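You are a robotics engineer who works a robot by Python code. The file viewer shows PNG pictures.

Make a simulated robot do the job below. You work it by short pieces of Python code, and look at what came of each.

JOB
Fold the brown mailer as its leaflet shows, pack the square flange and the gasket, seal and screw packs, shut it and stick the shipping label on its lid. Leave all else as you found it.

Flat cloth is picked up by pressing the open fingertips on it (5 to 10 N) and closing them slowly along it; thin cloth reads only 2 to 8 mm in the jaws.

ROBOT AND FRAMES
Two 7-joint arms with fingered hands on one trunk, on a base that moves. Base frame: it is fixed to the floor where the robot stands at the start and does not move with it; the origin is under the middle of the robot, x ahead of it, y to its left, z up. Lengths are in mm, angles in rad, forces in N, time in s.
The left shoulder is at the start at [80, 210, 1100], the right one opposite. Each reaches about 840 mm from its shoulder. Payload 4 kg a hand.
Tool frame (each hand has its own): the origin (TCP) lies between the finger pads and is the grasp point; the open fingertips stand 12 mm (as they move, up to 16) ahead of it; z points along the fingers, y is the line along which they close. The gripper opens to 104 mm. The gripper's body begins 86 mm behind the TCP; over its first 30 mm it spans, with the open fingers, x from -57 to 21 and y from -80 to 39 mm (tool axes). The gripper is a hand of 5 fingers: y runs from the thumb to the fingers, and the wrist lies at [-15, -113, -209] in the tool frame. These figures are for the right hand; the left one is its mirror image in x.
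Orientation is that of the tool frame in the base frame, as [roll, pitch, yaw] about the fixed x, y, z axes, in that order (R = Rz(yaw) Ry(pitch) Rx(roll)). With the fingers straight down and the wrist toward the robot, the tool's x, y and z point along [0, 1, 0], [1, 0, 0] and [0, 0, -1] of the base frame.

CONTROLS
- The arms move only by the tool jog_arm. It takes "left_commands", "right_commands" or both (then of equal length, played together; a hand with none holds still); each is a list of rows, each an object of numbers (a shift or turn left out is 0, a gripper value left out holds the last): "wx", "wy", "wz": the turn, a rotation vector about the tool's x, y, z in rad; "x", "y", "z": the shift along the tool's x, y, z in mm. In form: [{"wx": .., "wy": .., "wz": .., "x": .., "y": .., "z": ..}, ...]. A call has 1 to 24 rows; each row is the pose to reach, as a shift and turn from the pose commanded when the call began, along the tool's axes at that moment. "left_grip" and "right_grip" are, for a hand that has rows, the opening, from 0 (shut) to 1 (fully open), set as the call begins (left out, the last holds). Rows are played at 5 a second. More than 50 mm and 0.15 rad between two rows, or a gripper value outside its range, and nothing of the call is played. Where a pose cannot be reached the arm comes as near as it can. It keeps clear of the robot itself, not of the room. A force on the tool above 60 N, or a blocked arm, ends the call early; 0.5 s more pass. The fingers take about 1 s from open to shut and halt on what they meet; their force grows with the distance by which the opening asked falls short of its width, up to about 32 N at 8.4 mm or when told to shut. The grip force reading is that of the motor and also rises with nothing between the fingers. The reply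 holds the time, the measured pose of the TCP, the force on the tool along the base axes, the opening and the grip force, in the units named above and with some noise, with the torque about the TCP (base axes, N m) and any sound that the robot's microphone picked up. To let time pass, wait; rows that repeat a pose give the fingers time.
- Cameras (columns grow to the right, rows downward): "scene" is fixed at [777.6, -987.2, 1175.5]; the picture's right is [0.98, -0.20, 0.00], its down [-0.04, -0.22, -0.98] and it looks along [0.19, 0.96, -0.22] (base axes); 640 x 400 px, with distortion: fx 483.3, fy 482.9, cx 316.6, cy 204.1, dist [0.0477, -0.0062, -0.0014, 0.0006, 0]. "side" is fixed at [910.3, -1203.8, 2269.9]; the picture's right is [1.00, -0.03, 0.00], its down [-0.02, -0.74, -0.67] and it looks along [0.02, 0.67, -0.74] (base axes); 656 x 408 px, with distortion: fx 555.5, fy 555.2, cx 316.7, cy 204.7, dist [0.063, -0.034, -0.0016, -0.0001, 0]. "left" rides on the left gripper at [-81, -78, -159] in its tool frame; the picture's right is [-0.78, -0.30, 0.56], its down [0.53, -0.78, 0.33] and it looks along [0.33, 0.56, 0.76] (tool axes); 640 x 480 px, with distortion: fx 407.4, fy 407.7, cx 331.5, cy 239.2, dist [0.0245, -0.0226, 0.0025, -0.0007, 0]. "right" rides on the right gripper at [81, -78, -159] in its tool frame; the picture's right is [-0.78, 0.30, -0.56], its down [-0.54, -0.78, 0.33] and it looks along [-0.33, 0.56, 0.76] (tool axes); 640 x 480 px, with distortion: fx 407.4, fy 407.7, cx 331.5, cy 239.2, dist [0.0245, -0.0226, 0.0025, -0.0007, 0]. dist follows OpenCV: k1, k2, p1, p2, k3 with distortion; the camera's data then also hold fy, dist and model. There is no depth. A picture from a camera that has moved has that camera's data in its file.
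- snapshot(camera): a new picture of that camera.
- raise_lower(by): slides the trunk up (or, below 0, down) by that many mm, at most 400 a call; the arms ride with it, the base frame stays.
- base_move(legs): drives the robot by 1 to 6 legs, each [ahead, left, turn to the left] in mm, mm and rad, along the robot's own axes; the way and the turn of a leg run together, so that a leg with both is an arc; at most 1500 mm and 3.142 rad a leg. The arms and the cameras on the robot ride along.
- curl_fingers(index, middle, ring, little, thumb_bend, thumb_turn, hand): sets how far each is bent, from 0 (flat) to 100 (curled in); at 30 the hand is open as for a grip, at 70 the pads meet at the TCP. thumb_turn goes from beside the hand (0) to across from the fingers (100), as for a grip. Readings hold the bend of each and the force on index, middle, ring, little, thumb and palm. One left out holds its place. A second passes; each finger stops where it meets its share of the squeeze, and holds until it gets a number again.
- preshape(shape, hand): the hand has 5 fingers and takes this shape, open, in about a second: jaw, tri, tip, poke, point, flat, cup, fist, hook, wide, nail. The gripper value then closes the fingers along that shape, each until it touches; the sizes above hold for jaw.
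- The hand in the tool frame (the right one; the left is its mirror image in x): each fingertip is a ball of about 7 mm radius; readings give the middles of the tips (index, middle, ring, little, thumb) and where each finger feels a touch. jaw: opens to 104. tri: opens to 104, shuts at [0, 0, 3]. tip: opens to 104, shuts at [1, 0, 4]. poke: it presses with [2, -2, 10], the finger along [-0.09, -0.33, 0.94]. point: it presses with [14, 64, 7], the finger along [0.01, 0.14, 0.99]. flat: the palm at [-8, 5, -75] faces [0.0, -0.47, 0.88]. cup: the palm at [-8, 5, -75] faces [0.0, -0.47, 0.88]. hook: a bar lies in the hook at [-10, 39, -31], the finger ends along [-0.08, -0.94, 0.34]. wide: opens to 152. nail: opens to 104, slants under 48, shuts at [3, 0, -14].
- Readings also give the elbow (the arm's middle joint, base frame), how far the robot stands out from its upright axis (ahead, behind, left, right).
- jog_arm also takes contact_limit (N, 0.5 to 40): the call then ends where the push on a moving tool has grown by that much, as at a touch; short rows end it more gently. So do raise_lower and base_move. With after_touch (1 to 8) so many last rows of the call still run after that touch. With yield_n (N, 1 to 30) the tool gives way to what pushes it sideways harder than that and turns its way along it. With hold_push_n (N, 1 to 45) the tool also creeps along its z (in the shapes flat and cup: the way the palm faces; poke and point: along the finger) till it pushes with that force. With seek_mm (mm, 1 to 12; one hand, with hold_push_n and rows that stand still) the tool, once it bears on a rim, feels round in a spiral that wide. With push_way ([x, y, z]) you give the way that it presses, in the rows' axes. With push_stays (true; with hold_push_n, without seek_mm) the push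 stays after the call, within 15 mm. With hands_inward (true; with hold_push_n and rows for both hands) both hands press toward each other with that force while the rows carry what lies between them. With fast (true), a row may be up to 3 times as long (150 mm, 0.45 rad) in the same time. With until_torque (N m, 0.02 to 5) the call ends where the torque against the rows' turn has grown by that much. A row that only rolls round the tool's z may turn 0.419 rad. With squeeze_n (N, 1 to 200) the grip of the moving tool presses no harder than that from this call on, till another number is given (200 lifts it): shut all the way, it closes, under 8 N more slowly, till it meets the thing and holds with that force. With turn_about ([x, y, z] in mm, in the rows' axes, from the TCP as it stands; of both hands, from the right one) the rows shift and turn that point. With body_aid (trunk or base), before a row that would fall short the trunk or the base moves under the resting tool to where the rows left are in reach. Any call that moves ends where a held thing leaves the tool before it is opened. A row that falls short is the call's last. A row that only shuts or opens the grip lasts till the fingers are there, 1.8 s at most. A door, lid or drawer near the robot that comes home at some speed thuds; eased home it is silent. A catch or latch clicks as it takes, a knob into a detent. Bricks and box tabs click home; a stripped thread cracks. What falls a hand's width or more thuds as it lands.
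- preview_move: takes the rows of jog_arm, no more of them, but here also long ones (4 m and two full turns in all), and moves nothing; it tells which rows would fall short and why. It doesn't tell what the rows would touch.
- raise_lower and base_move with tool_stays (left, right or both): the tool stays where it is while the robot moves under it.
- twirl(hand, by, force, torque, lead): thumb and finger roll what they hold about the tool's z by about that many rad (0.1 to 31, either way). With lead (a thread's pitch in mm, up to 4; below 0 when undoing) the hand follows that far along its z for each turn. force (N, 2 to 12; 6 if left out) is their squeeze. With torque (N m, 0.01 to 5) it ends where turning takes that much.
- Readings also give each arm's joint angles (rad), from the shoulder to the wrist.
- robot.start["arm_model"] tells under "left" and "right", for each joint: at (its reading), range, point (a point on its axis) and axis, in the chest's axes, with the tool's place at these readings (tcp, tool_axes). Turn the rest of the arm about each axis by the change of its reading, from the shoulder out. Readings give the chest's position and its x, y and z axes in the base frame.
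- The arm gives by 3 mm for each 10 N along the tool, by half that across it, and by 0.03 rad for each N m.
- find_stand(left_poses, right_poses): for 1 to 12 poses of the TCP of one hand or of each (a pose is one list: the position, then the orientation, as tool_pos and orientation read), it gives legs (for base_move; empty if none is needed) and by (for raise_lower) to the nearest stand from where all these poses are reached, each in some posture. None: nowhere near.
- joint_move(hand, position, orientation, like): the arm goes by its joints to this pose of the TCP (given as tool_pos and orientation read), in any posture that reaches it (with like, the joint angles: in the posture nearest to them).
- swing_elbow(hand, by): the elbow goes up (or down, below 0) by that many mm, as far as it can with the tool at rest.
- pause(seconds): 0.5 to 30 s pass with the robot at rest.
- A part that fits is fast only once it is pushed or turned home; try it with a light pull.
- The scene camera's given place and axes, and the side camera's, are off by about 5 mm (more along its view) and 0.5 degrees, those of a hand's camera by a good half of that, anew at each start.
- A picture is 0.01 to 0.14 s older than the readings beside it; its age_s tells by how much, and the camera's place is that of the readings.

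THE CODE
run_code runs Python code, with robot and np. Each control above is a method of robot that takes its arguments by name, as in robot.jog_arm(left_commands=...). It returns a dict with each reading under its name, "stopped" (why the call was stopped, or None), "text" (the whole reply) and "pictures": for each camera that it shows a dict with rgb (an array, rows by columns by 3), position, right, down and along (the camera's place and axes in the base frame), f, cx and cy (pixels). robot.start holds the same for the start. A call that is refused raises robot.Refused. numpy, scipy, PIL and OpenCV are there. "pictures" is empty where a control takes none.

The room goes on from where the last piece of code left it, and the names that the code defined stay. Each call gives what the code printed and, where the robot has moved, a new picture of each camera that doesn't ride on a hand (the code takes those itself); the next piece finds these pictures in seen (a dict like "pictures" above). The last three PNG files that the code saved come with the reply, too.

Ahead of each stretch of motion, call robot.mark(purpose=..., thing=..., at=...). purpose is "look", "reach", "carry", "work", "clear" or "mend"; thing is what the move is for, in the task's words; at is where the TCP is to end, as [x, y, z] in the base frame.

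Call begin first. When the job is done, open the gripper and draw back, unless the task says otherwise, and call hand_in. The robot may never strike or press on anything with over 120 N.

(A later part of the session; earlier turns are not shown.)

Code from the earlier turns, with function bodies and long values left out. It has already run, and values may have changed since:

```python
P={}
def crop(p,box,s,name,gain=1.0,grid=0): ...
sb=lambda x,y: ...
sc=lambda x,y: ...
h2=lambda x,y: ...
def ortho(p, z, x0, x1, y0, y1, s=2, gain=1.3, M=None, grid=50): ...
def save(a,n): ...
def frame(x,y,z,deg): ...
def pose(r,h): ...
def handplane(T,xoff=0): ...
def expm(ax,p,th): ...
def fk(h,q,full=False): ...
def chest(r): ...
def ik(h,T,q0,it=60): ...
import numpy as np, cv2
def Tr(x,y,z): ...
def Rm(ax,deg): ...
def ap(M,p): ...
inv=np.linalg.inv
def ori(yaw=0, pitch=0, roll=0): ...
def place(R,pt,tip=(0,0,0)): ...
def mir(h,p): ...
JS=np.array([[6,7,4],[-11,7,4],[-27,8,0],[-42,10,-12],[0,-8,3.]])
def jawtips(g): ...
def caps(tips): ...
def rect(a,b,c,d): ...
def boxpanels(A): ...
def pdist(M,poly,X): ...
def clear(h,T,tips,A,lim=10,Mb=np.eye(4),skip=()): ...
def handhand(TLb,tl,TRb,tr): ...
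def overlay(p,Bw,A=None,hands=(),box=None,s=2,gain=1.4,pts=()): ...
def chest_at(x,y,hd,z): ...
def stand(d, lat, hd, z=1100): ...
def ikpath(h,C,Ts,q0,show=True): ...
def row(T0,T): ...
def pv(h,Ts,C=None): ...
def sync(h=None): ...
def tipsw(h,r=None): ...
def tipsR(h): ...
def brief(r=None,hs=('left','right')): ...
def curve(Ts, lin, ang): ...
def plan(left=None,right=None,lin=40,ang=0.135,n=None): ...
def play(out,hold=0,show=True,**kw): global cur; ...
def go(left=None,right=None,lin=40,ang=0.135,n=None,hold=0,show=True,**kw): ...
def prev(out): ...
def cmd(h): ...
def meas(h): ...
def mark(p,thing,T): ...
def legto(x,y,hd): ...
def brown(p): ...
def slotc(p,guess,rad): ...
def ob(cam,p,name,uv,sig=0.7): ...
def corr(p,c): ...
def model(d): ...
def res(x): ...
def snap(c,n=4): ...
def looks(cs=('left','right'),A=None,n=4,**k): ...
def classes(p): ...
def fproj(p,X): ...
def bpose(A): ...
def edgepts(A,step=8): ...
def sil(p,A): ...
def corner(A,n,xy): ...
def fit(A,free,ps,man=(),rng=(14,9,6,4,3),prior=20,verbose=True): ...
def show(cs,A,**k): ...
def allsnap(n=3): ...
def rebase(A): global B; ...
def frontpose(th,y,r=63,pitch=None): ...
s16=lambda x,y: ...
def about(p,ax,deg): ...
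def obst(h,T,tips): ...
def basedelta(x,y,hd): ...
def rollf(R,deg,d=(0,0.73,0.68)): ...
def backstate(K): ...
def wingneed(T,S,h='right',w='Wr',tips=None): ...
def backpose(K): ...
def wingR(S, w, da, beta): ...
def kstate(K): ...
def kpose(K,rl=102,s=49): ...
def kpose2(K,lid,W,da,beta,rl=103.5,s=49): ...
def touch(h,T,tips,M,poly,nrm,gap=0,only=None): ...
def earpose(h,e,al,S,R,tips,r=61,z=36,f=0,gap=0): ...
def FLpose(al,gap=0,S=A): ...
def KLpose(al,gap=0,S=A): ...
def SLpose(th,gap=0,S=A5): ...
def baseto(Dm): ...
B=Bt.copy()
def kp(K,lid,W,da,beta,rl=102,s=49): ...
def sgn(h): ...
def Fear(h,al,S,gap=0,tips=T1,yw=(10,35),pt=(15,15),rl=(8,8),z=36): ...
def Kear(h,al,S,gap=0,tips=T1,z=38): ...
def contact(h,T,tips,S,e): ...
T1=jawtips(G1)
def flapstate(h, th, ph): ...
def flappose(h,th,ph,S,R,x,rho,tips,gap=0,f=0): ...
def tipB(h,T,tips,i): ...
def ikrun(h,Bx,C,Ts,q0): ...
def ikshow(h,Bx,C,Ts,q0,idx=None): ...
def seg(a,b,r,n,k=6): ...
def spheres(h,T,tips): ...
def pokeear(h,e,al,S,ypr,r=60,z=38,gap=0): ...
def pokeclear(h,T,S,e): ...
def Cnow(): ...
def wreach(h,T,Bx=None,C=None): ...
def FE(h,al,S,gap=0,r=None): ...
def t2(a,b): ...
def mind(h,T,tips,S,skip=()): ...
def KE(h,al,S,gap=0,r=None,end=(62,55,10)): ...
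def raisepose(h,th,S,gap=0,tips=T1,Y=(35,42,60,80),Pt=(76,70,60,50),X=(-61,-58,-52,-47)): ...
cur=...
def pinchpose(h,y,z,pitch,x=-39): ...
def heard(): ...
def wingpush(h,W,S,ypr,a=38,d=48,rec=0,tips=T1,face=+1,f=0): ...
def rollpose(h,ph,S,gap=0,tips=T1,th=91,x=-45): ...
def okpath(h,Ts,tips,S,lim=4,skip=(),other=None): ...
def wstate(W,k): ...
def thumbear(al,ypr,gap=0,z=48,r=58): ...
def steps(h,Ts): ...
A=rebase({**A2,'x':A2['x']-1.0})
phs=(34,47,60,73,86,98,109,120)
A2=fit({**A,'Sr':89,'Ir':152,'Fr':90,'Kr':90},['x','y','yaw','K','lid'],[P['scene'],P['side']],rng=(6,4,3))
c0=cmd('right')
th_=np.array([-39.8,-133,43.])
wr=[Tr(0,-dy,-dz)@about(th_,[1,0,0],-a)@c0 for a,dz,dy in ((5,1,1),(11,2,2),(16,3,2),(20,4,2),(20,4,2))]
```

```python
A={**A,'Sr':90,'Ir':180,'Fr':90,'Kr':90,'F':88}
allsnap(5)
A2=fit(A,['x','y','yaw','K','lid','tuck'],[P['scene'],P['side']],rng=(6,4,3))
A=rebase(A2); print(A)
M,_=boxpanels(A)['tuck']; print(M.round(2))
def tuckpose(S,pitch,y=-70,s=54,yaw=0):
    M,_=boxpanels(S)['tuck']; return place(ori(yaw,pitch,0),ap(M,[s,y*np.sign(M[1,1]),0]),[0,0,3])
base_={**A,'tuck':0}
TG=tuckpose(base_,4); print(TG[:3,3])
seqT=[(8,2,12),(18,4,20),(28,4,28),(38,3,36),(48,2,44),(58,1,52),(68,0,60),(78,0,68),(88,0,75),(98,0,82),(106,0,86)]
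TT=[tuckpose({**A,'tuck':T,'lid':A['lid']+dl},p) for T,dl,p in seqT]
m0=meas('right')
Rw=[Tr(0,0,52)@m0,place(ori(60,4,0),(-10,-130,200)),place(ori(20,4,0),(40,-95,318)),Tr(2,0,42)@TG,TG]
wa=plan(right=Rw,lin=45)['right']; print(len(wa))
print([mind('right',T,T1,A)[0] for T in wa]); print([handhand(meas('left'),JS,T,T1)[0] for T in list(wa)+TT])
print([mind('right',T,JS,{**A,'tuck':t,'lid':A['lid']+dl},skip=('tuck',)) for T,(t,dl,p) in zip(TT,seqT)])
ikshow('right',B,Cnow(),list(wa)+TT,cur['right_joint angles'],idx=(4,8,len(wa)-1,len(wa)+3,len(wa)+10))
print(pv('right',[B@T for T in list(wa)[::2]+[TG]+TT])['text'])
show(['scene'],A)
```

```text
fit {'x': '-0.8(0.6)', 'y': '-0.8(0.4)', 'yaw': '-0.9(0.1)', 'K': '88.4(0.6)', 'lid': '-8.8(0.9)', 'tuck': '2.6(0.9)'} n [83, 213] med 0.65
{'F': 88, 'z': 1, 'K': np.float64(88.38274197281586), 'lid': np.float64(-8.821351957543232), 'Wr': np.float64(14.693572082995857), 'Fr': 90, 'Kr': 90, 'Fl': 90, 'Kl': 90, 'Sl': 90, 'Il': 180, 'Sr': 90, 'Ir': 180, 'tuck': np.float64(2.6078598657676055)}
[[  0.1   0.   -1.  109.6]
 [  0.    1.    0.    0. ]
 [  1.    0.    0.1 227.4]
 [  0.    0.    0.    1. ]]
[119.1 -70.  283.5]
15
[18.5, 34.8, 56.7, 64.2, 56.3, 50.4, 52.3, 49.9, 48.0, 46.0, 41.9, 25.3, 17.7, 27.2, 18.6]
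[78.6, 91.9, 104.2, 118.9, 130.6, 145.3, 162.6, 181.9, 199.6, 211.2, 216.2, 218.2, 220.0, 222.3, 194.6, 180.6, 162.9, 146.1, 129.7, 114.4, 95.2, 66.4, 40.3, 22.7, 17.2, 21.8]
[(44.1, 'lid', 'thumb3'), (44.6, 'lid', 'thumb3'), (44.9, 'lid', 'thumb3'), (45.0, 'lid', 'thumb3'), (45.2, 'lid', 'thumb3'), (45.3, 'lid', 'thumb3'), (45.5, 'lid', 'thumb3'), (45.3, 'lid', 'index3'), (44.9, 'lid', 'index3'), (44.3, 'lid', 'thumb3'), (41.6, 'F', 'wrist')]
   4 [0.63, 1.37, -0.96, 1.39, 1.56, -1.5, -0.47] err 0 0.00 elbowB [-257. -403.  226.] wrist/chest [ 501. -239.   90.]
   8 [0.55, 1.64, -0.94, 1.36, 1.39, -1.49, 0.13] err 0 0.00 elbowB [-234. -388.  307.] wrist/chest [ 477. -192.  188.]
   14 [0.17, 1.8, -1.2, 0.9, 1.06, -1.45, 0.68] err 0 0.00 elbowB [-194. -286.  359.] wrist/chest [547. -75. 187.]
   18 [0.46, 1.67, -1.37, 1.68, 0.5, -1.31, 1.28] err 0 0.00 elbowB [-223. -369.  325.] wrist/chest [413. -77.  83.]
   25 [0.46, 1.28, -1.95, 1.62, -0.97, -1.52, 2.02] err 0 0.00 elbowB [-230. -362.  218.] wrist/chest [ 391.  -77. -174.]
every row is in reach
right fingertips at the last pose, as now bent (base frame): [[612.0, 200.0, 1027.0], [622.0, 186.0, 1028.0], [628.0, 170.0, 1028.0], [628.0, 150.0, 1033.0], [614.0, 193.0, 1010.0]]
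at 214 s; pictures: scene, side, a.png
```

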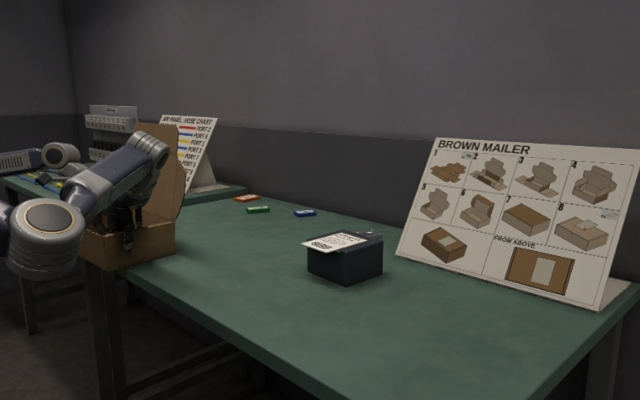

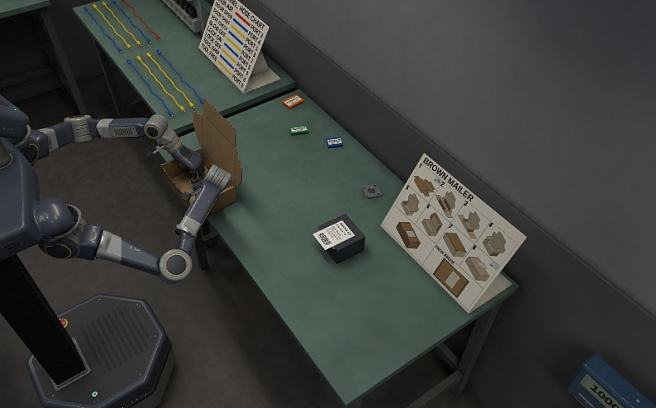

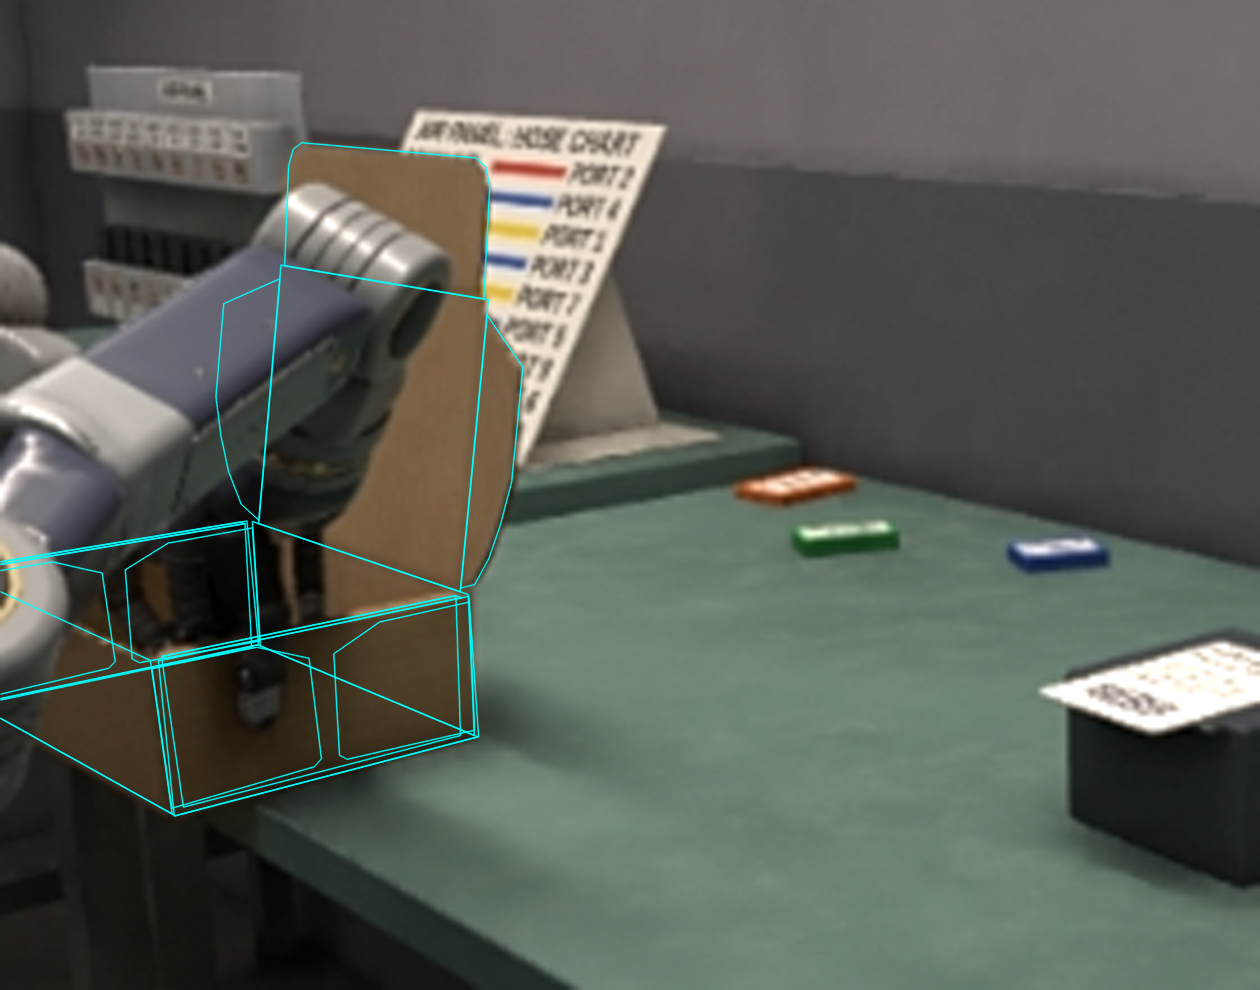

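```python
def tuckpose(S,pitch,y=-45,s=56,roll=25):
    M,_=boxpanels(S)['tuck']; return place(ori(0,pitch,roll),ap(M,[s,y,0]),[0,0,3])
TG=tuckpose(A,5)
TT=[tuckpose({**A,'tuck':T,'lid':A['lid']+dl},p) for T,dl,p in seqT]
Rw=[Tr(0,0,52)@m0,place(ori(58,4,8),(-10,-130,200)),place(ori(18,5,20),(40,-85,322)),Tr(4,-4,42)@TG,TG]
wa=plan(right=Rw,lin=45)['right']; print(len(wa))
okpath('right',wa,T1,A,lim=5,other=(meas('left'),JS))
print([handhand(meas('left'),JS,T,T1)[0] for T in TT])
M,_=boxpanels(A)['tuck']; print([ap(inv(M),tipB('right',TG,JS,i)).round(0).tolist() for i in range(5)])
print([mind('right',T,JS,{**A,'tuck':t,'lid':A['lid']+dl},skip=('tuck',))[0] for T,(t,dl,p) in zip(TT,seqT)])
ikshow('right',B,Cnow(),list(wa)+TT,cur['right_joint angles'],idx=(4,8,len(wa)-1,len(wa)+3,len(wa)+6,len(wa)+10))
print(pv('right',[B@T for T in list(wa)[::2]+[TG]+TT])['text']); print(steps('right',list(wa)+TT))
```

```text
15
right [18.6, 34.7, 54.9, 62.5, 52.5, 45.8, 46.6, 47.4, 46.2, 43.3, 40.5, 27.0, 14.0, 28.4, 20.2] (14.0, 'tuck', 'ring3')
 hands 79.0
[178.5, 169.4, 163.1, 157.6, 149.6, 137.0, 112.4, 92.0, 79.3, 74.3, 75.8]
[[59.0, -39.0, -6.0], [52.0, -55.0, -8.0], [49.0, -71.0, -10.0], [54.0, -89.0, -11.0], [54.0, -45.0, 8.0]]
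[42.0, 41.2, 40.9, 40.7, 40.5, 40.4, 40.2, 39.9, 39.4, 38.9, 24.9]
   4 [0.61, 1.36, -0.95, 1.31, 1.62, -1.54, -0.48] err 0 0.00 elbowB [-253. -398.  224.] wrist/chest [ 520. -248.   82.]
   8 [0.58, 1.56, -0.89, 1.28, 1.55, -1.47, 0.11] err 0 0.00 elbowB [-239. -395.  282.] wrist/chest [ 501. -235.  169.]
   14 [0.33, 1.66, -1.06, 1.05, 1.21, -1.23, 0.81] err 0 0.00 elbowB [-203. -331.  315.] wrist/chest [ 544. -139.  161.]
   18 [0.6, 1.42, -1.2, 1.71, 0.56, -0.92, 1.21] err 0 0.00 elbowB [-248. -399.  247.] wrist/chest [ 428. -140.   63.]
   21 [0.66, 1.01, -1.29, 1.83, -0.26, -0.64, 1.37] err 0 0.00 elbowB [-295. -386.  133.] wrist/chest [ 400. -140.  -45.]
   25 [-0.36, 0.3, 0.2, 1.6, -0.77, 0.35, 0.87] err 0 0.00 elbowB [-414. -187.    6.] wrist/chest [ 416. -140. -176.]
every row is in reach
right fingertips at the last pose, as now bent (base frame): [[594.0, 217.0, 1027.0], [609.0, 208.0, 1027.0], [622.0, 196.0, 1027.0], [630.0, 179.0, 1031.0], [599.0, 211.0, 1009.0]]
(np.float64(46.18237714813906), 0.13962634015954659)
at 214 s; pictures: scene, side
```

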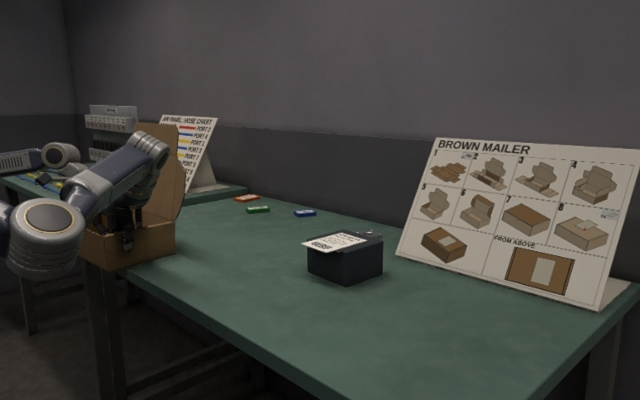

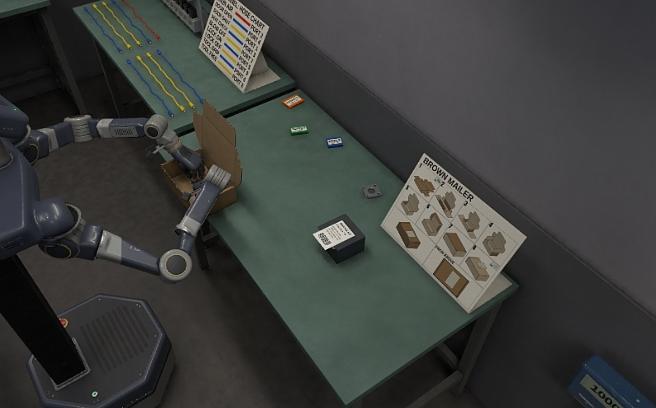

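```python
for rl in (42,55):
    TG=tuckpose(A,5,y=-55,s=58,roll=rl)
    TT=[tuckpose({**A,'tuck':T,'lid':A['lid']+dl},p,y=-55,s=58,roll=rl) for T,dl,p in seqT]
    Rw=[Tr(0,0,52)@m0,place(ori(58,4,14),(-10,-135,200)),place(ori(18,5,rl-8),(45,-105,325)),Tr(5,-14,44)@TG,TG]
    wa=plan(right=Rw,lin=45)['right']; print(rl,len(wa))
    print([mind('right',T,T1,A)[0] for T in wa])
    M,_=boxpanels(A)['tuck']; print([ap(inv(M),tipB('right',TG,JS,i)).round(0).tolist() for i in range(5)])
    print([mind('right',T,JS,{**A,'tuck':t,'lid':A['lid']+dl},skip=('tuck',))[0] for T,(t,dl,p) in zip(TT,seqT)])
    ikshow('right',B,Cnow(),list(wa)+TT,cur['right_joint angles'],idx=(len(wa)-1,len(wa)+3,len(wa)+6,len(wa)+8,len(wa)+10))
```

```text
42 16
[18.6, 33.5, 52.3, 58.1, 49.9, 42.5, 40.2, 45.9, 44.0, 43.8, 40.8, 36.6, 18.8, 18.0, 29.7, 19.8]
[[63.0, -50.0, -6.0], [52.0, -63.0, -9.0], [44.0, -77.0, -11.0], [44.0, -96.0, -14.0], [56.0, -55.0, 8.0]]
[37.4, 36.3, 35.7, 35.4, 35.2, 34.9, 34.6, 34.1, 33.4, 32.8, 31.8]
   15 [0.45, 1.52, -0.98, 1.12, 1.36, -1.08, 0.79] err 0 0.00 elbowB [-219. -362.  272.] wrist/chest [ 548. -198.  125.]
   19 [0.69, 1.22, -1.09, 1.66, 0.85, -0.65, 0.9] err 0 0.00 elbowB [-278. -407.  185.] wrist/chest [ 450. -199.   34.]
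   22 [0.76, 0.89, -1.17, 1.72, 0.47, -0.2, 0.75] err 0 0.00 elbowB [-327. -387.  104.] wrist/chest [ 433. -200.  -63.]
   24 [0.78, 0.74, -1.23, 1.63, 0.33, 0.18, 0.62] err 0 0.00 elbowB [-354. -369.   72.] wrist/chest [ 438. -200. -129.]
   26 [0.75, 0.68, -1.23, 1.48, 0.25, 0.49, 0.53] err 0 0.00 elbowB [-359. -355.   61.] wrist/chest [ 453. -199. -179.]
55 16
[18.9, 35.6, 55.7, 57.0, 47.1, 41.1, 40.6, 45.2, 42.9, 42.9, 39.2, 33.7, 19.9, 11.3, 29.1, 19.6]
[[64.0, -51.0, -6.0], [50.0, -60.0, -9.0], [40.0, -73.0, -12.0], [35.0, -91.0, -15.0], [56.0, -55.0, 8.0]]
[30.0, 28.4, 27.7, 27.3, 27.0, 26.6, 26.3, 25.6, 24.8, 24.0, 23.0]
   15 [0.49, 1.39, -0.92, 1.14, 1.46, -0.97, 0.74] err 0 0.00 elbowB [-230. -369.  233.] wrist/chest [ 552. -228.   87.]
   19 [0.67, 1.07, -0.98, 1.57, 1.26, -0.54, 0.49] err 0 0.00 elbowB [-290. -391.  144.] wrist/chest [ 473. -228.    3.]
   22 [0.63, 0.75, -0.88, 1.56, 1.86, -0.38, -0.66] err 0 0.00 elbowB [-332. -345.   71.] wrist/chest [ 466. -228.  -83.]
   24 [0.42, 0.56, -0.55, 1.45, 2.2, -0.63, -1.37] err 0 0.00 elbowB [-352. -285.   35.] wrist/chest [ 475. -228. -139.]
   26 [0.3, 0.53, -0.4, 1.3, 2.39, -0.85, -1.75] err 0 0.00 elbowB [-352. -265.   30.] wrist/chest [ 492. -228. -181.]
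at 214 s; pictures: none, as the robot has not moved
```

```python
RL=10; YT=-60; ST=55
TG=tuckpose(A,5,y=YT,s=ST,roll=RL)
Rw=[Tr(0,0,52)@m0,place(ori(58,4,4),(-10,-128,200)),place(ori(18,5,8),(42,-88,320)),Tr(4,-2,42)@TG,TG]
wa=plan(right=Rw,lin=45)['right']
okpath('right',wa,T1,A,lim=5,other=(meas('left'),JS))
mark('clear','right side wall of the mailer',wa[0])
play({'right':[Tr(0,-1,2)@cmd('right')]},right_grip=0.44)
assert max(cur['right_finger forces'])<1
wa=plan(right=Rw,lin=45)['right']
mark('reach','tuck flap of the mailer',TG)
play({'right':wa})
allsnap(4)
A2=fit(A,['x','y','yaw','K','lid'],[P['scene'],P['side']],rng=(6,4,3))
show(['scene','left','right'],A2)
```

```text
right [18.5, 34.2, 54.8, 64.6, 56.0, 48.9, 49.0, 48.9, 47.6, 44.0, 41.6, 28.0, 16.8, 27.9, 19.6] (16.8, 'tuck', 'middle3')
 hands 78.7
t 215.0 stopped: None [('heard', 'click, click')]
  left tcp [-0.8 51.2 10.7] ypr [-57.3  -0.2  -0.1] cmd-meas [ -1.4   0.7 -11.7] F [-0.4  0.  24.5] w 0.0 ff [0.0, 0.0, 0.0, 0.1, 0.0, 0.0]
    tips [[-6.6, 49.3, 8.8], [9.8, 55.2, 7.9], [24.3, 63.6, 9.9], [38.0, 68.5, 23.1], [1.5, 50.5, 12.2]] elbow [-257.  370.  165.] q [0.58, 1.13, -1.32, 1.42, 1.26, -1.1, -0.27]
  right tcp [ -36.8 -122.1   42.9] ypr [91.  -2.  -0.2] cmd-meas [ 0.4 -0.8 -1.6] F [-0.  -1.4  1.2] w 17.7 ff [0.1, 0.0, 0.0, 0.0, 0.8, 0.0]
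    tips [[-44.0, -111.5, 40.1], [-26.9, -109.8, 40.2], [-10.5, -109.7, 44.6], [6.4, -104.4, 55.6], [-37.1, -135.3, 41.6]] elbow [-264. -381.  166.] q [0.59, 1.15, -1.12, 1.28, 1.55, -1.52, -1.02]
  note: ["right joints allow a turn about the tool's z of: [2.269, -1.92]", 'heard: click, click']
t 218.6 stopped: None []
  left tcp [-0.9 51.3 10.8] ypr [-57.3  -0.2   0.1] cmd-meas [ -1.3   0.6 -11.8] F [-0.   0.5 23.7] w 0.0 ff [0.0, 0.1, 0.1, 0.0, 0.1, 0.0]
    tips [[-6.7, 49.4, 8.9], [9.7, 55.3, 8.0], [24.2, 63.6, 10.0], [37.9, 68.6, 23.3], [1.5, 50.6, 12.3]] elbow [-256.  369.  166.] q [0.58, 1.13, -1.33, 1.42, 1.25, -1.1, -0.27]
  right tcp [114.  -59.9 287.5] ypr [-0.1  5.1  9.9] cmd-meas [ 2.8 -0.6 -2.6] F [-1.1 -0.2 -0.4] w 44.0 ff [0.0, 0.0, 0.0, 0.1, 0.0, 0.0]
    tips [[144.5, -53.7, 286.9], [144.5, -69.7, 284.0], [143.6, -87.7, 284.8], [145.3, -103.8, 294.7], [84.0, -59.5, 282.1]] elbow [-191. -308.  341.] q [0.26, 1.74, -1.12, 1.03, 1.09, -1.4, 0.77]
  note: ["right joints allow a turn about the tool's z of: [1.222, -1.396]"]
fit {'x': '-0.8(0.5)', 'y': '-0.7(0.4)', 'yaw': '0.0(0.1)', 'K': '87.7(0.6)', 'lid': '-7.7(0.7)'} n [135, 158] med 0.62
at 219 s; pictures: scene, side, a.png, b.png, c.png
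```

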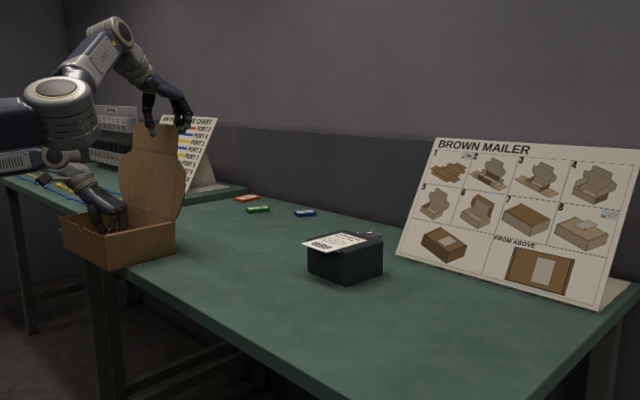

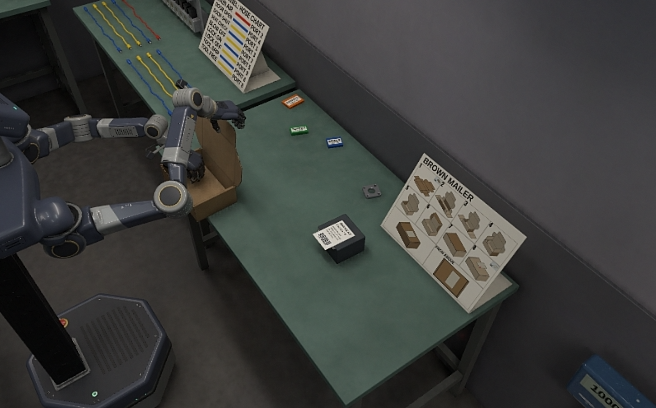

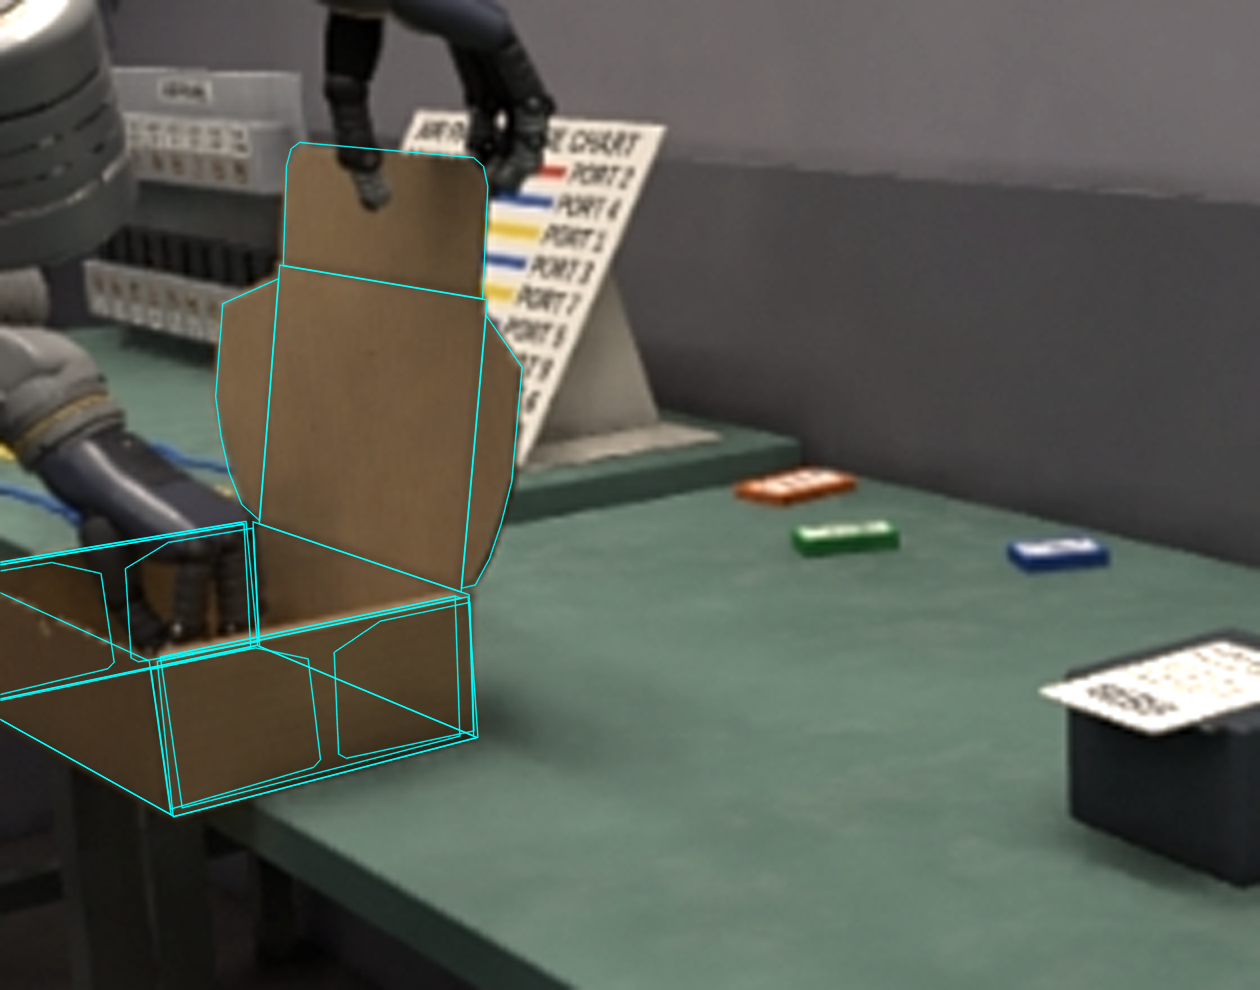

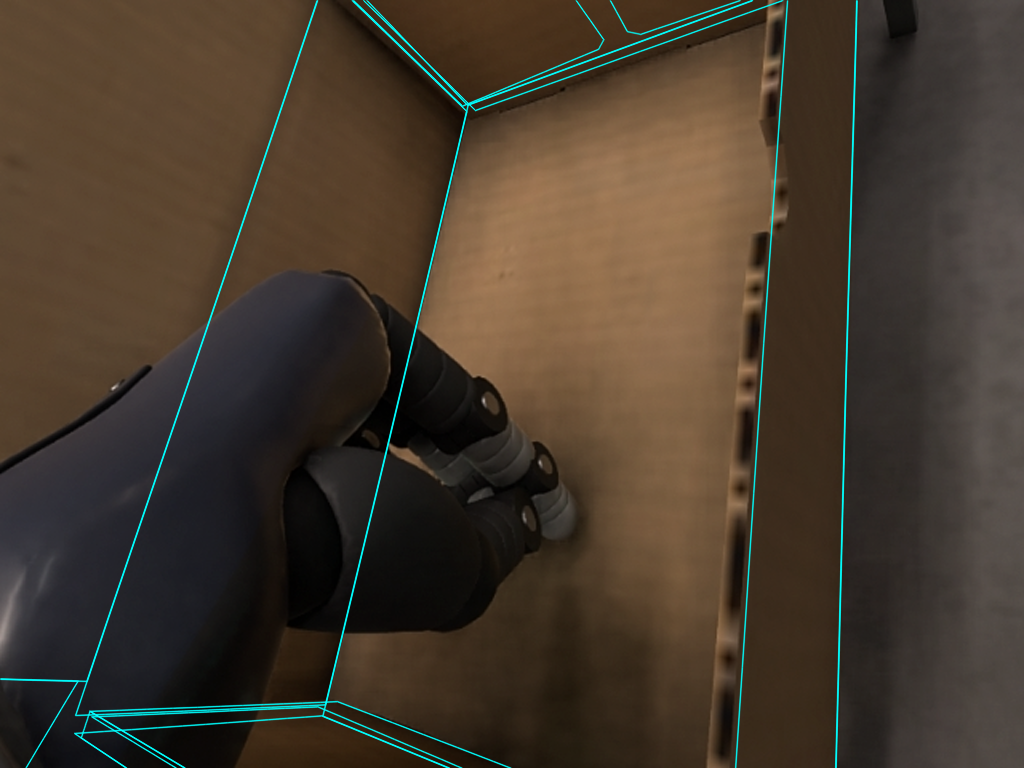

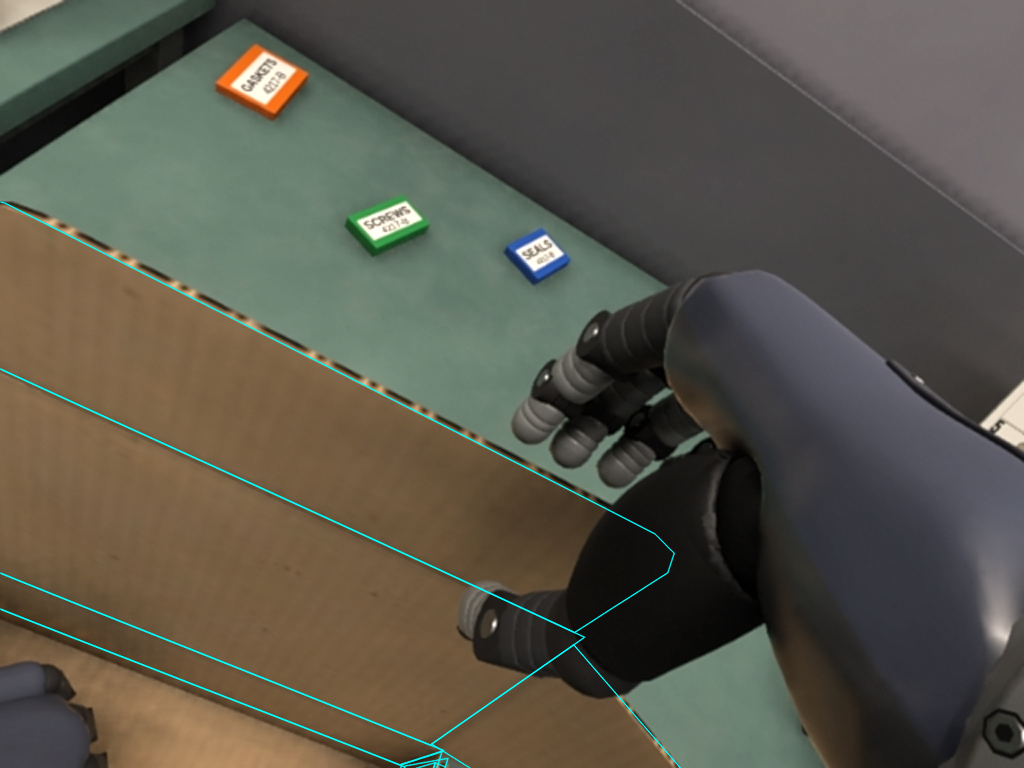

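```python
PK1=snap('right',6)
A=rebase({**A2,'tuck':1.5})
play({'right':[cmd('right')]},right_grip=0.0,squeeze_n=200)
assert cur['right_finger forces'][4]>8
M,_=boxpanels(A)['tuck']; pl=ap(inv(M),ap(cmd('right'),[0,0,3])); print('pinch in tuck',pl)
def tp(T,dl,p): return tuckpose({**A,'tuck':T,'lid':A['lid']+dl},p,y=pl[1],s=pl[0],roll=RL)
wr=[tp(*x) for x in ((3,3,12),(7,6,20),(15,7,28),(25,6,36),(35,5,43),(45,4,50))]
print(steps('right',wr))
mark('work','tuck flap of the mailer',tp(106,0,86))
play({'right':wr})
allsnap(4)
A2=fit({**A,'tuck':42,'lid':A['lid']+4},['x','y','yaw','lid','tuck'],[P['scene'],P['side']],rng=(9,6,4,3))
show(['scene','right'],A2)
```

```text
t 221.2 stopped: None []
  left tcp [-0.1 52.  10.7] ypr [-57.2  -0.1  -0.1] cmd-meas [ -1.3   0.6 -11.7] F [-0.3 -0.4 24.3] w 0.0 ff [0.0, 0.0, 0.0, 0.0, 0.0, 0.0]
    tips [[-5.8, 50.0, 8.8], [10.6, 56.0, 7.9], [25.0, 64.3, 9.9], [38.7, 69.3, 23.1], [2.3, 51.2, 12.2]] elbow [-255.  369.  166.] q [0.58, 1.13, -1.33, 1.42, 1.25, -1.1, -0.27]
  right tcp [117.1 -57.  288. ] ypr [0.3 4.9 9.9] cmd-meas [ 0.5 -2.9 -3.1] F [-0.9  1.5  0.7] w 0.0 ff [17.4, 6.3, 4.7, 3.8, 32.6, 0.0]
    tips [[120.3, -50.1, 285.1], [119.9, -65.3, 283.3], [119.9, -83.8, 282.2], [121.5, -101.3, 292.3], [108.2, -54.9, 285.7]] elbow [-193. -311.  340.] q [0.26, 1.74, -1.11, 1.02, 1.1, -1.4, 0.75]
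  note: ["right joints allow a turn about the tool's z of: [1.222, -1.396]"]
pinch in tuck [ 55.  -59.4  -0.4]
(np.float64(15.150969724265295), 0.13962634015954634)
t 222.9 stopped: None []
  left tcp [-0.1 52.1 10.8] ypr [-57.2  -0.2   0.1] cmd-meas [ -1.3   0.5 -11.8] F [-0.  -0.4 23.8] w 0.0 ff [0.0, 0.0, 0.0, 0.0, 0.0, 0.1]
    tips [[-5.9, 50.2, 8.9], [10.5, 56.1, 8.0], [25.0, 64.5, 10.0], [38.7, 69.4, 23.3], [2.3, 51.4, 12.3]] elbow [-253.  369.  167.] q [0.58, 1.14, -1.33, 1.41, 1.26, -1.09, -0.27]
  right tcp [ 60.6 -58.5 279.7] ypr [ 0.9 50.4 10. ] cmd-meas [ 1.2 -1.4 -6. ] F [-1.6  1.4  5.5] w 0.0 ff [20.7, 6.9, 5.1, 3.0, 33.1, 0.0]
    tips [[64.9, -51.6, 280.0], [66.0, -66.8, 278.3], [65.7, -85.6, 277.9], [60.0, -103.4, 284.9], [56.0, -56.5, 271.7]] elbow [-238. -398.  254.] q [0.59, 1.44, -1.38, 1.87, 0.08, -1.12, 1.42]
  note: ["right joints allow a turn about the tool's z of: [3.316, -0.698]"]
fit {'x': '-1.2(0.4)', 'y': '-0.8(0.5)', 'yaw': '-0.1(0.1)', 'lid': '-1.9(0.2)', 'tuck': '30.4(0.8)'} n [97, 181] med 0.63
at 223 s; pictures: scene, side, a.png, b.png
```

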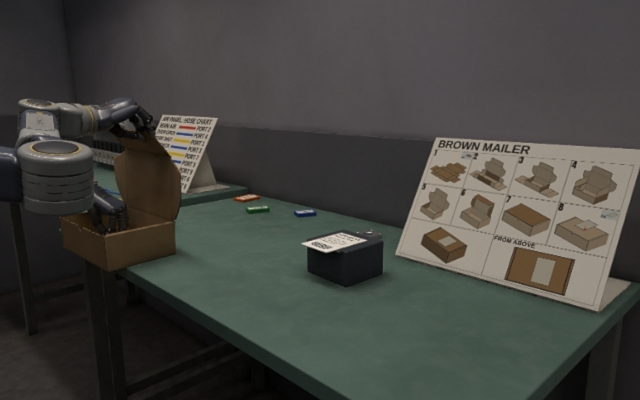

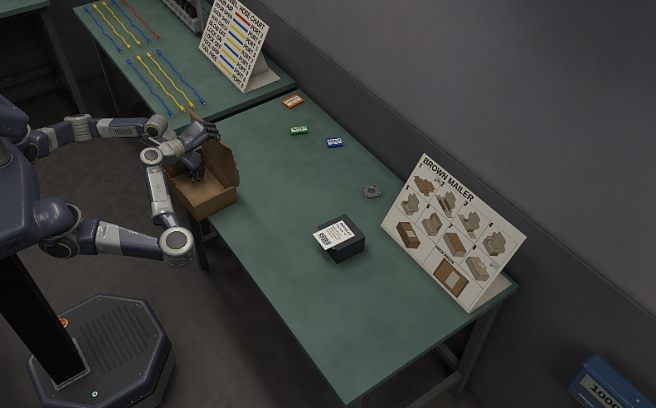

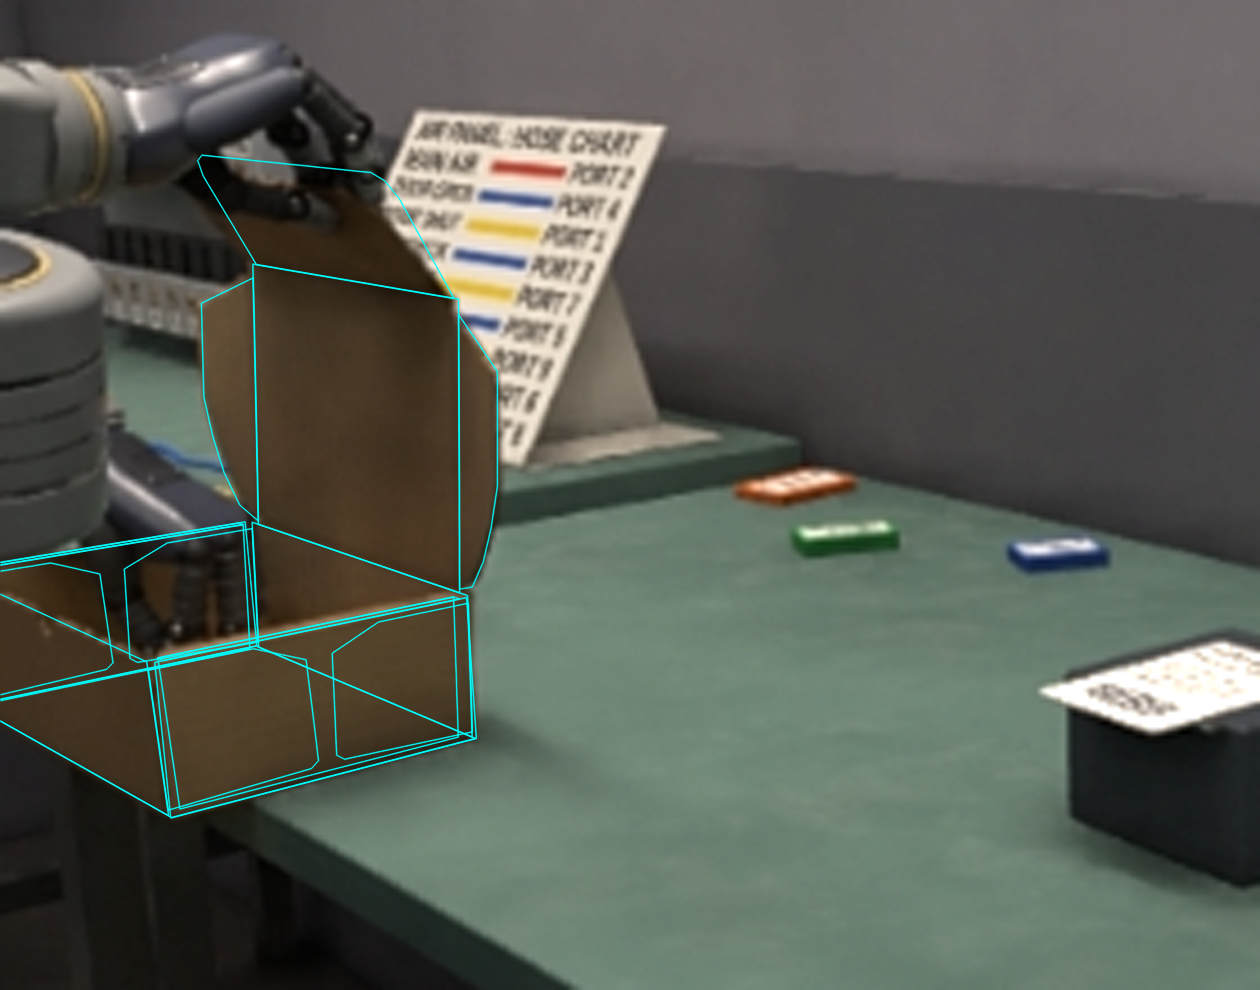

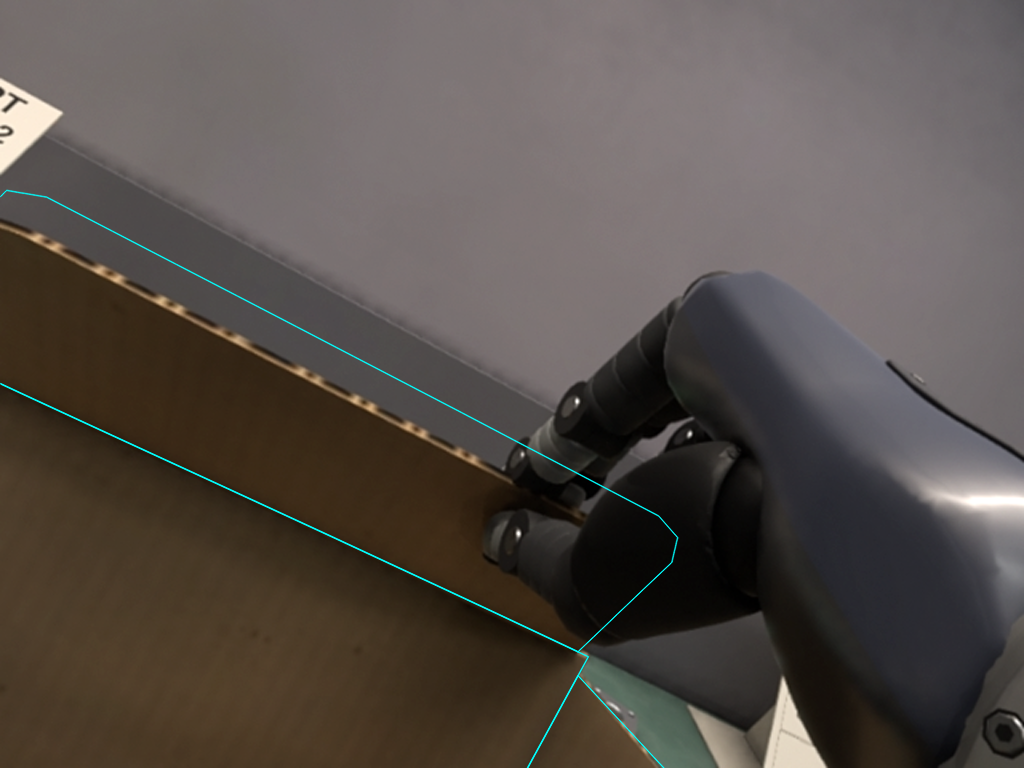

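```python
wr=[tp(*x) for x in ((56,3,57),(67,2,63),(78,1,69),(88,0,75),(98,-1,80),(106,-1,84),(108,-1,85))]
print(steps('right',wr),[handhand(meas('left'),JS,T,JS)[0] for T in wr])
play({'right':wr})
allsnap(4)
A2=fit({**A,'tuck':104,'lid':A['lid']},['x','y','yaw','lid'],[P['scene'],P['side']],rng=(9,6,4,3))
show(['scene','right'],A2)
```

```text
(np.float64(9.441778078153938), 0.12217304763960286) [100.2, 79.0, 60.1, 46.2, 40.2, 41.3, 42.3]
t 224.6 stopped: None []
  left tcp [-0.2 52.  10.8] ypr [-57.2  -0.2   0.1] cmd-meas [ -1.2   0.5 -11.8] F [ 0.9 -1.  24.3] w 0.0 ff [0.1, 0.0, 0.1, 0.1, 0.0, 0.1]
    tips [[-5.9, 50.1, 8.9], [10.5, 56.0, 8.0], [24.9, 64.4, 10.0], [38.6, 69.4, 23.3], [2.2, 51.3, 12.3]] elbow [-253.  369.  167.] q [0.58, 1.14, -1.33, 1.41, 1.26, -1.09, -0.27]
  right tcp [ 51.2 -58.8 225.3] ypr [ 7.2 86.   3.3] cmd-meas [ 3.3 -1.1 -4.6] F [-0.6  3.1  7.4] w 0.0 ff [19.1, 10.2, 7.7, 0.4, 30.4, 0.0]
    tips [[54.5, -51.9, 228.0], [55.1, -69.1, 228.5], [56.2, -85.8, 226.8], [46.5, -102.5, 227.9], [52.8, -57.5, 215.7]] elbow [-279. -387.  150.] q [0.64, 1.04, -1.76, 1.67, -1.28, -1.11, 2.06]
  note: ["right joints allow a turn about the tool's z of: [5.061, -1.396]"]
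fit {'x': '0.1(0.4)', 'y': '0.6(0.4)', 'yaw': '-0.1(0.1)', 'lid': '-7.7(0.2)'} n [88, 220] med 0.68
at 225 s; pictures: scene, side, a.png, b.png
```

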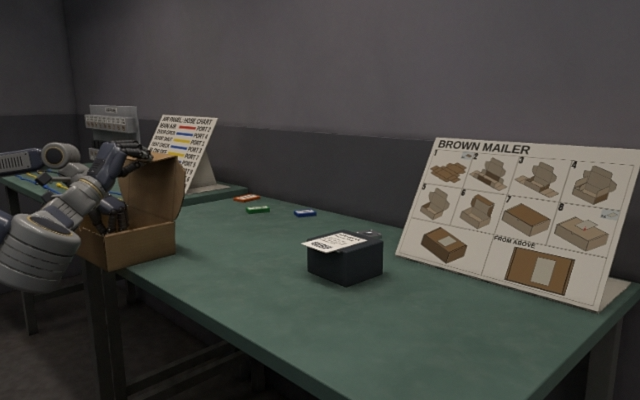

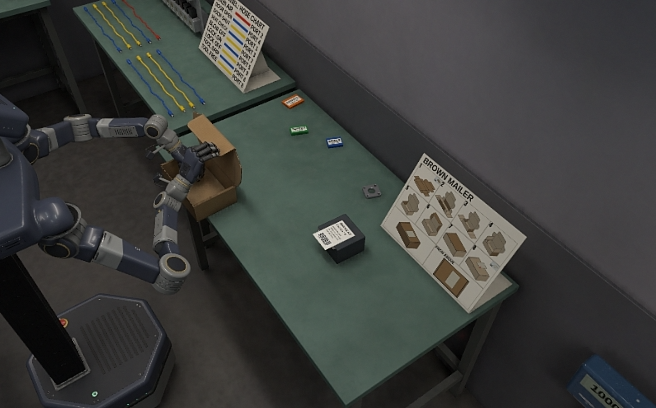

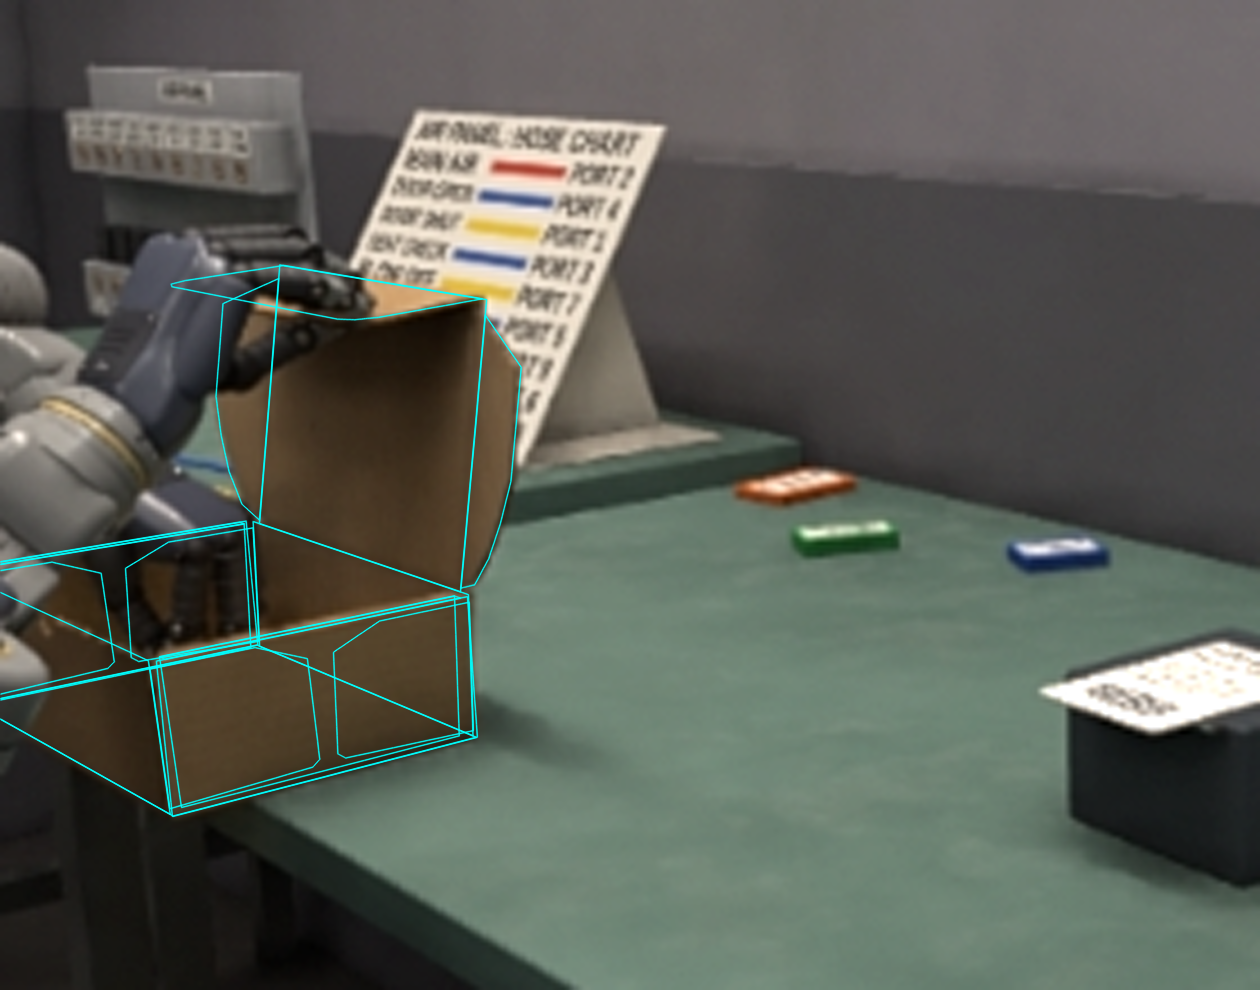

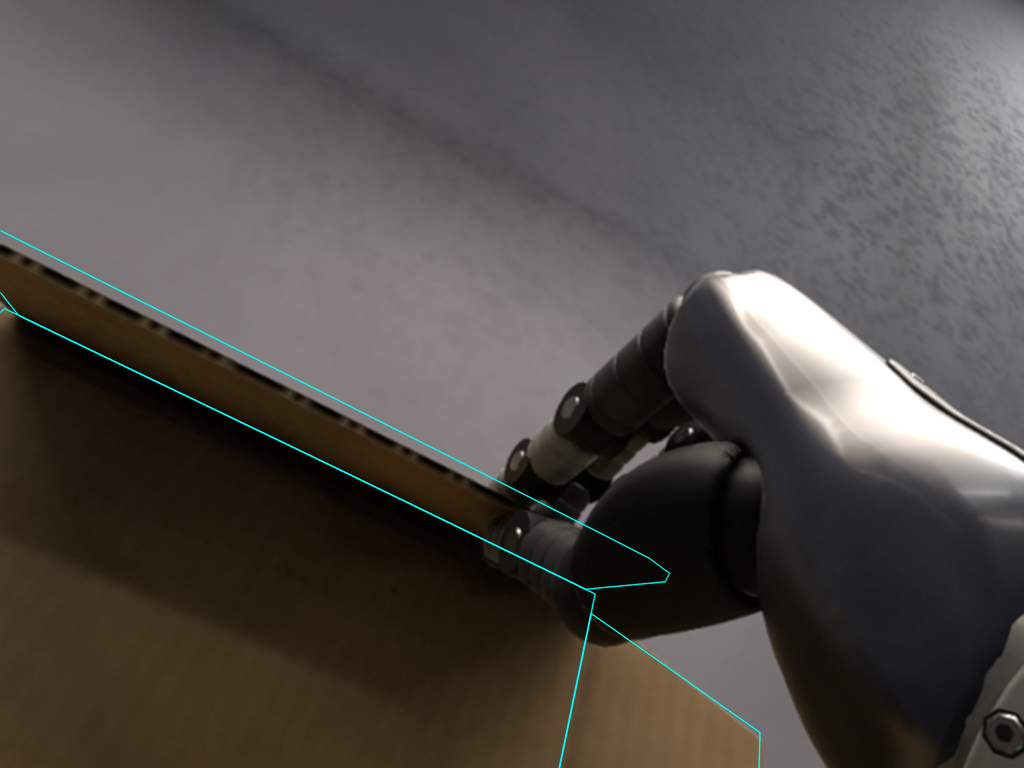

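```python
A=rebase({**A2,'tuck':81})
def wingfold(h,W,S,dl,gap=0,a=48,d=50,tips=T1):
    I=lambda v: np.interp(W,[15,70,122],v); e='W'+h[0]; s=sgn(h); St={**S,e:W,'lid':S['lid']+dl}
    M,poly=boxpanels(St)[e]; sy=np.sign(poly[2,1])
    T=place(ori(s*I((84,72,50)),I((48,50,52)),s*I((6,6,6))),ap(M,[a,sy*d,-8.4-gap]),mir(h,tips[0]))
    return T,St
seqW=((15,0),(24,7),(38,15),(54,18),(70,16),(85,12),(100,8),(112,5),(122,3))
for W,dl in seqW:
    T,St=wingfold('right',W,A,dl); print(W,tipB('right',T,T1,0),mind('right',T,T1,St,skip=('Wr',)),contact('right',T,T1,St,'Wr'),round(wreach('right',T)),obst('right',T,T1)[0][2])
```

```text
15 [  86.2 -165.   124. ] (42.5, 'lid', 'index3') ('index2', [65.0, -59.0, -8.0]) 631 62.0
24 [  72.5 -163.6  124.5] (41.5, 'lid', 'middle3') ('index3', [48.0, -50.0, -8.0]) 611 77.0
38 [  54.3 -159.1  121.6] (38.3, 'lid', 'middle3') ('index3', [48.0, -50.0, -8.0]) 582 100.0
54 [  40.7 -150.7  118.5] (34.8, 'lid', 'middle3') ('index3', [48.0, -50.0, -8.0]) 554 125.0
70 [  33.7 -139.5  119.1] (28.5, 'lid', 'ring3') ('index3', [48.0, -50.0, -8.0]) 530 148.0
85 [  31.9 -127.2  122.2] (23.4, 'lid', 'ring3') ('index3', [48.0, -50.0, -8.0]) 497 180.0
100 [  33.6 -114.1  125.7] (15.2, 'Sr', 'thumb3') ('index3', [48.0, -50.0, -8.0]) 467 211.0
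112 [  37.5 -103.6  128.1] (3.9, 'Sr', 'thumb3') ('index3', [48.0, -50.0, -8.0]) 446 234.0
122 [ 41.9 -95.1 129.3] (-2.4, 'Sr', 'thumb3') ('index3', [48.0, -50.0, -8.0]) 431 252.0
at 225 s; pictures: none, as the robot has not moved
```

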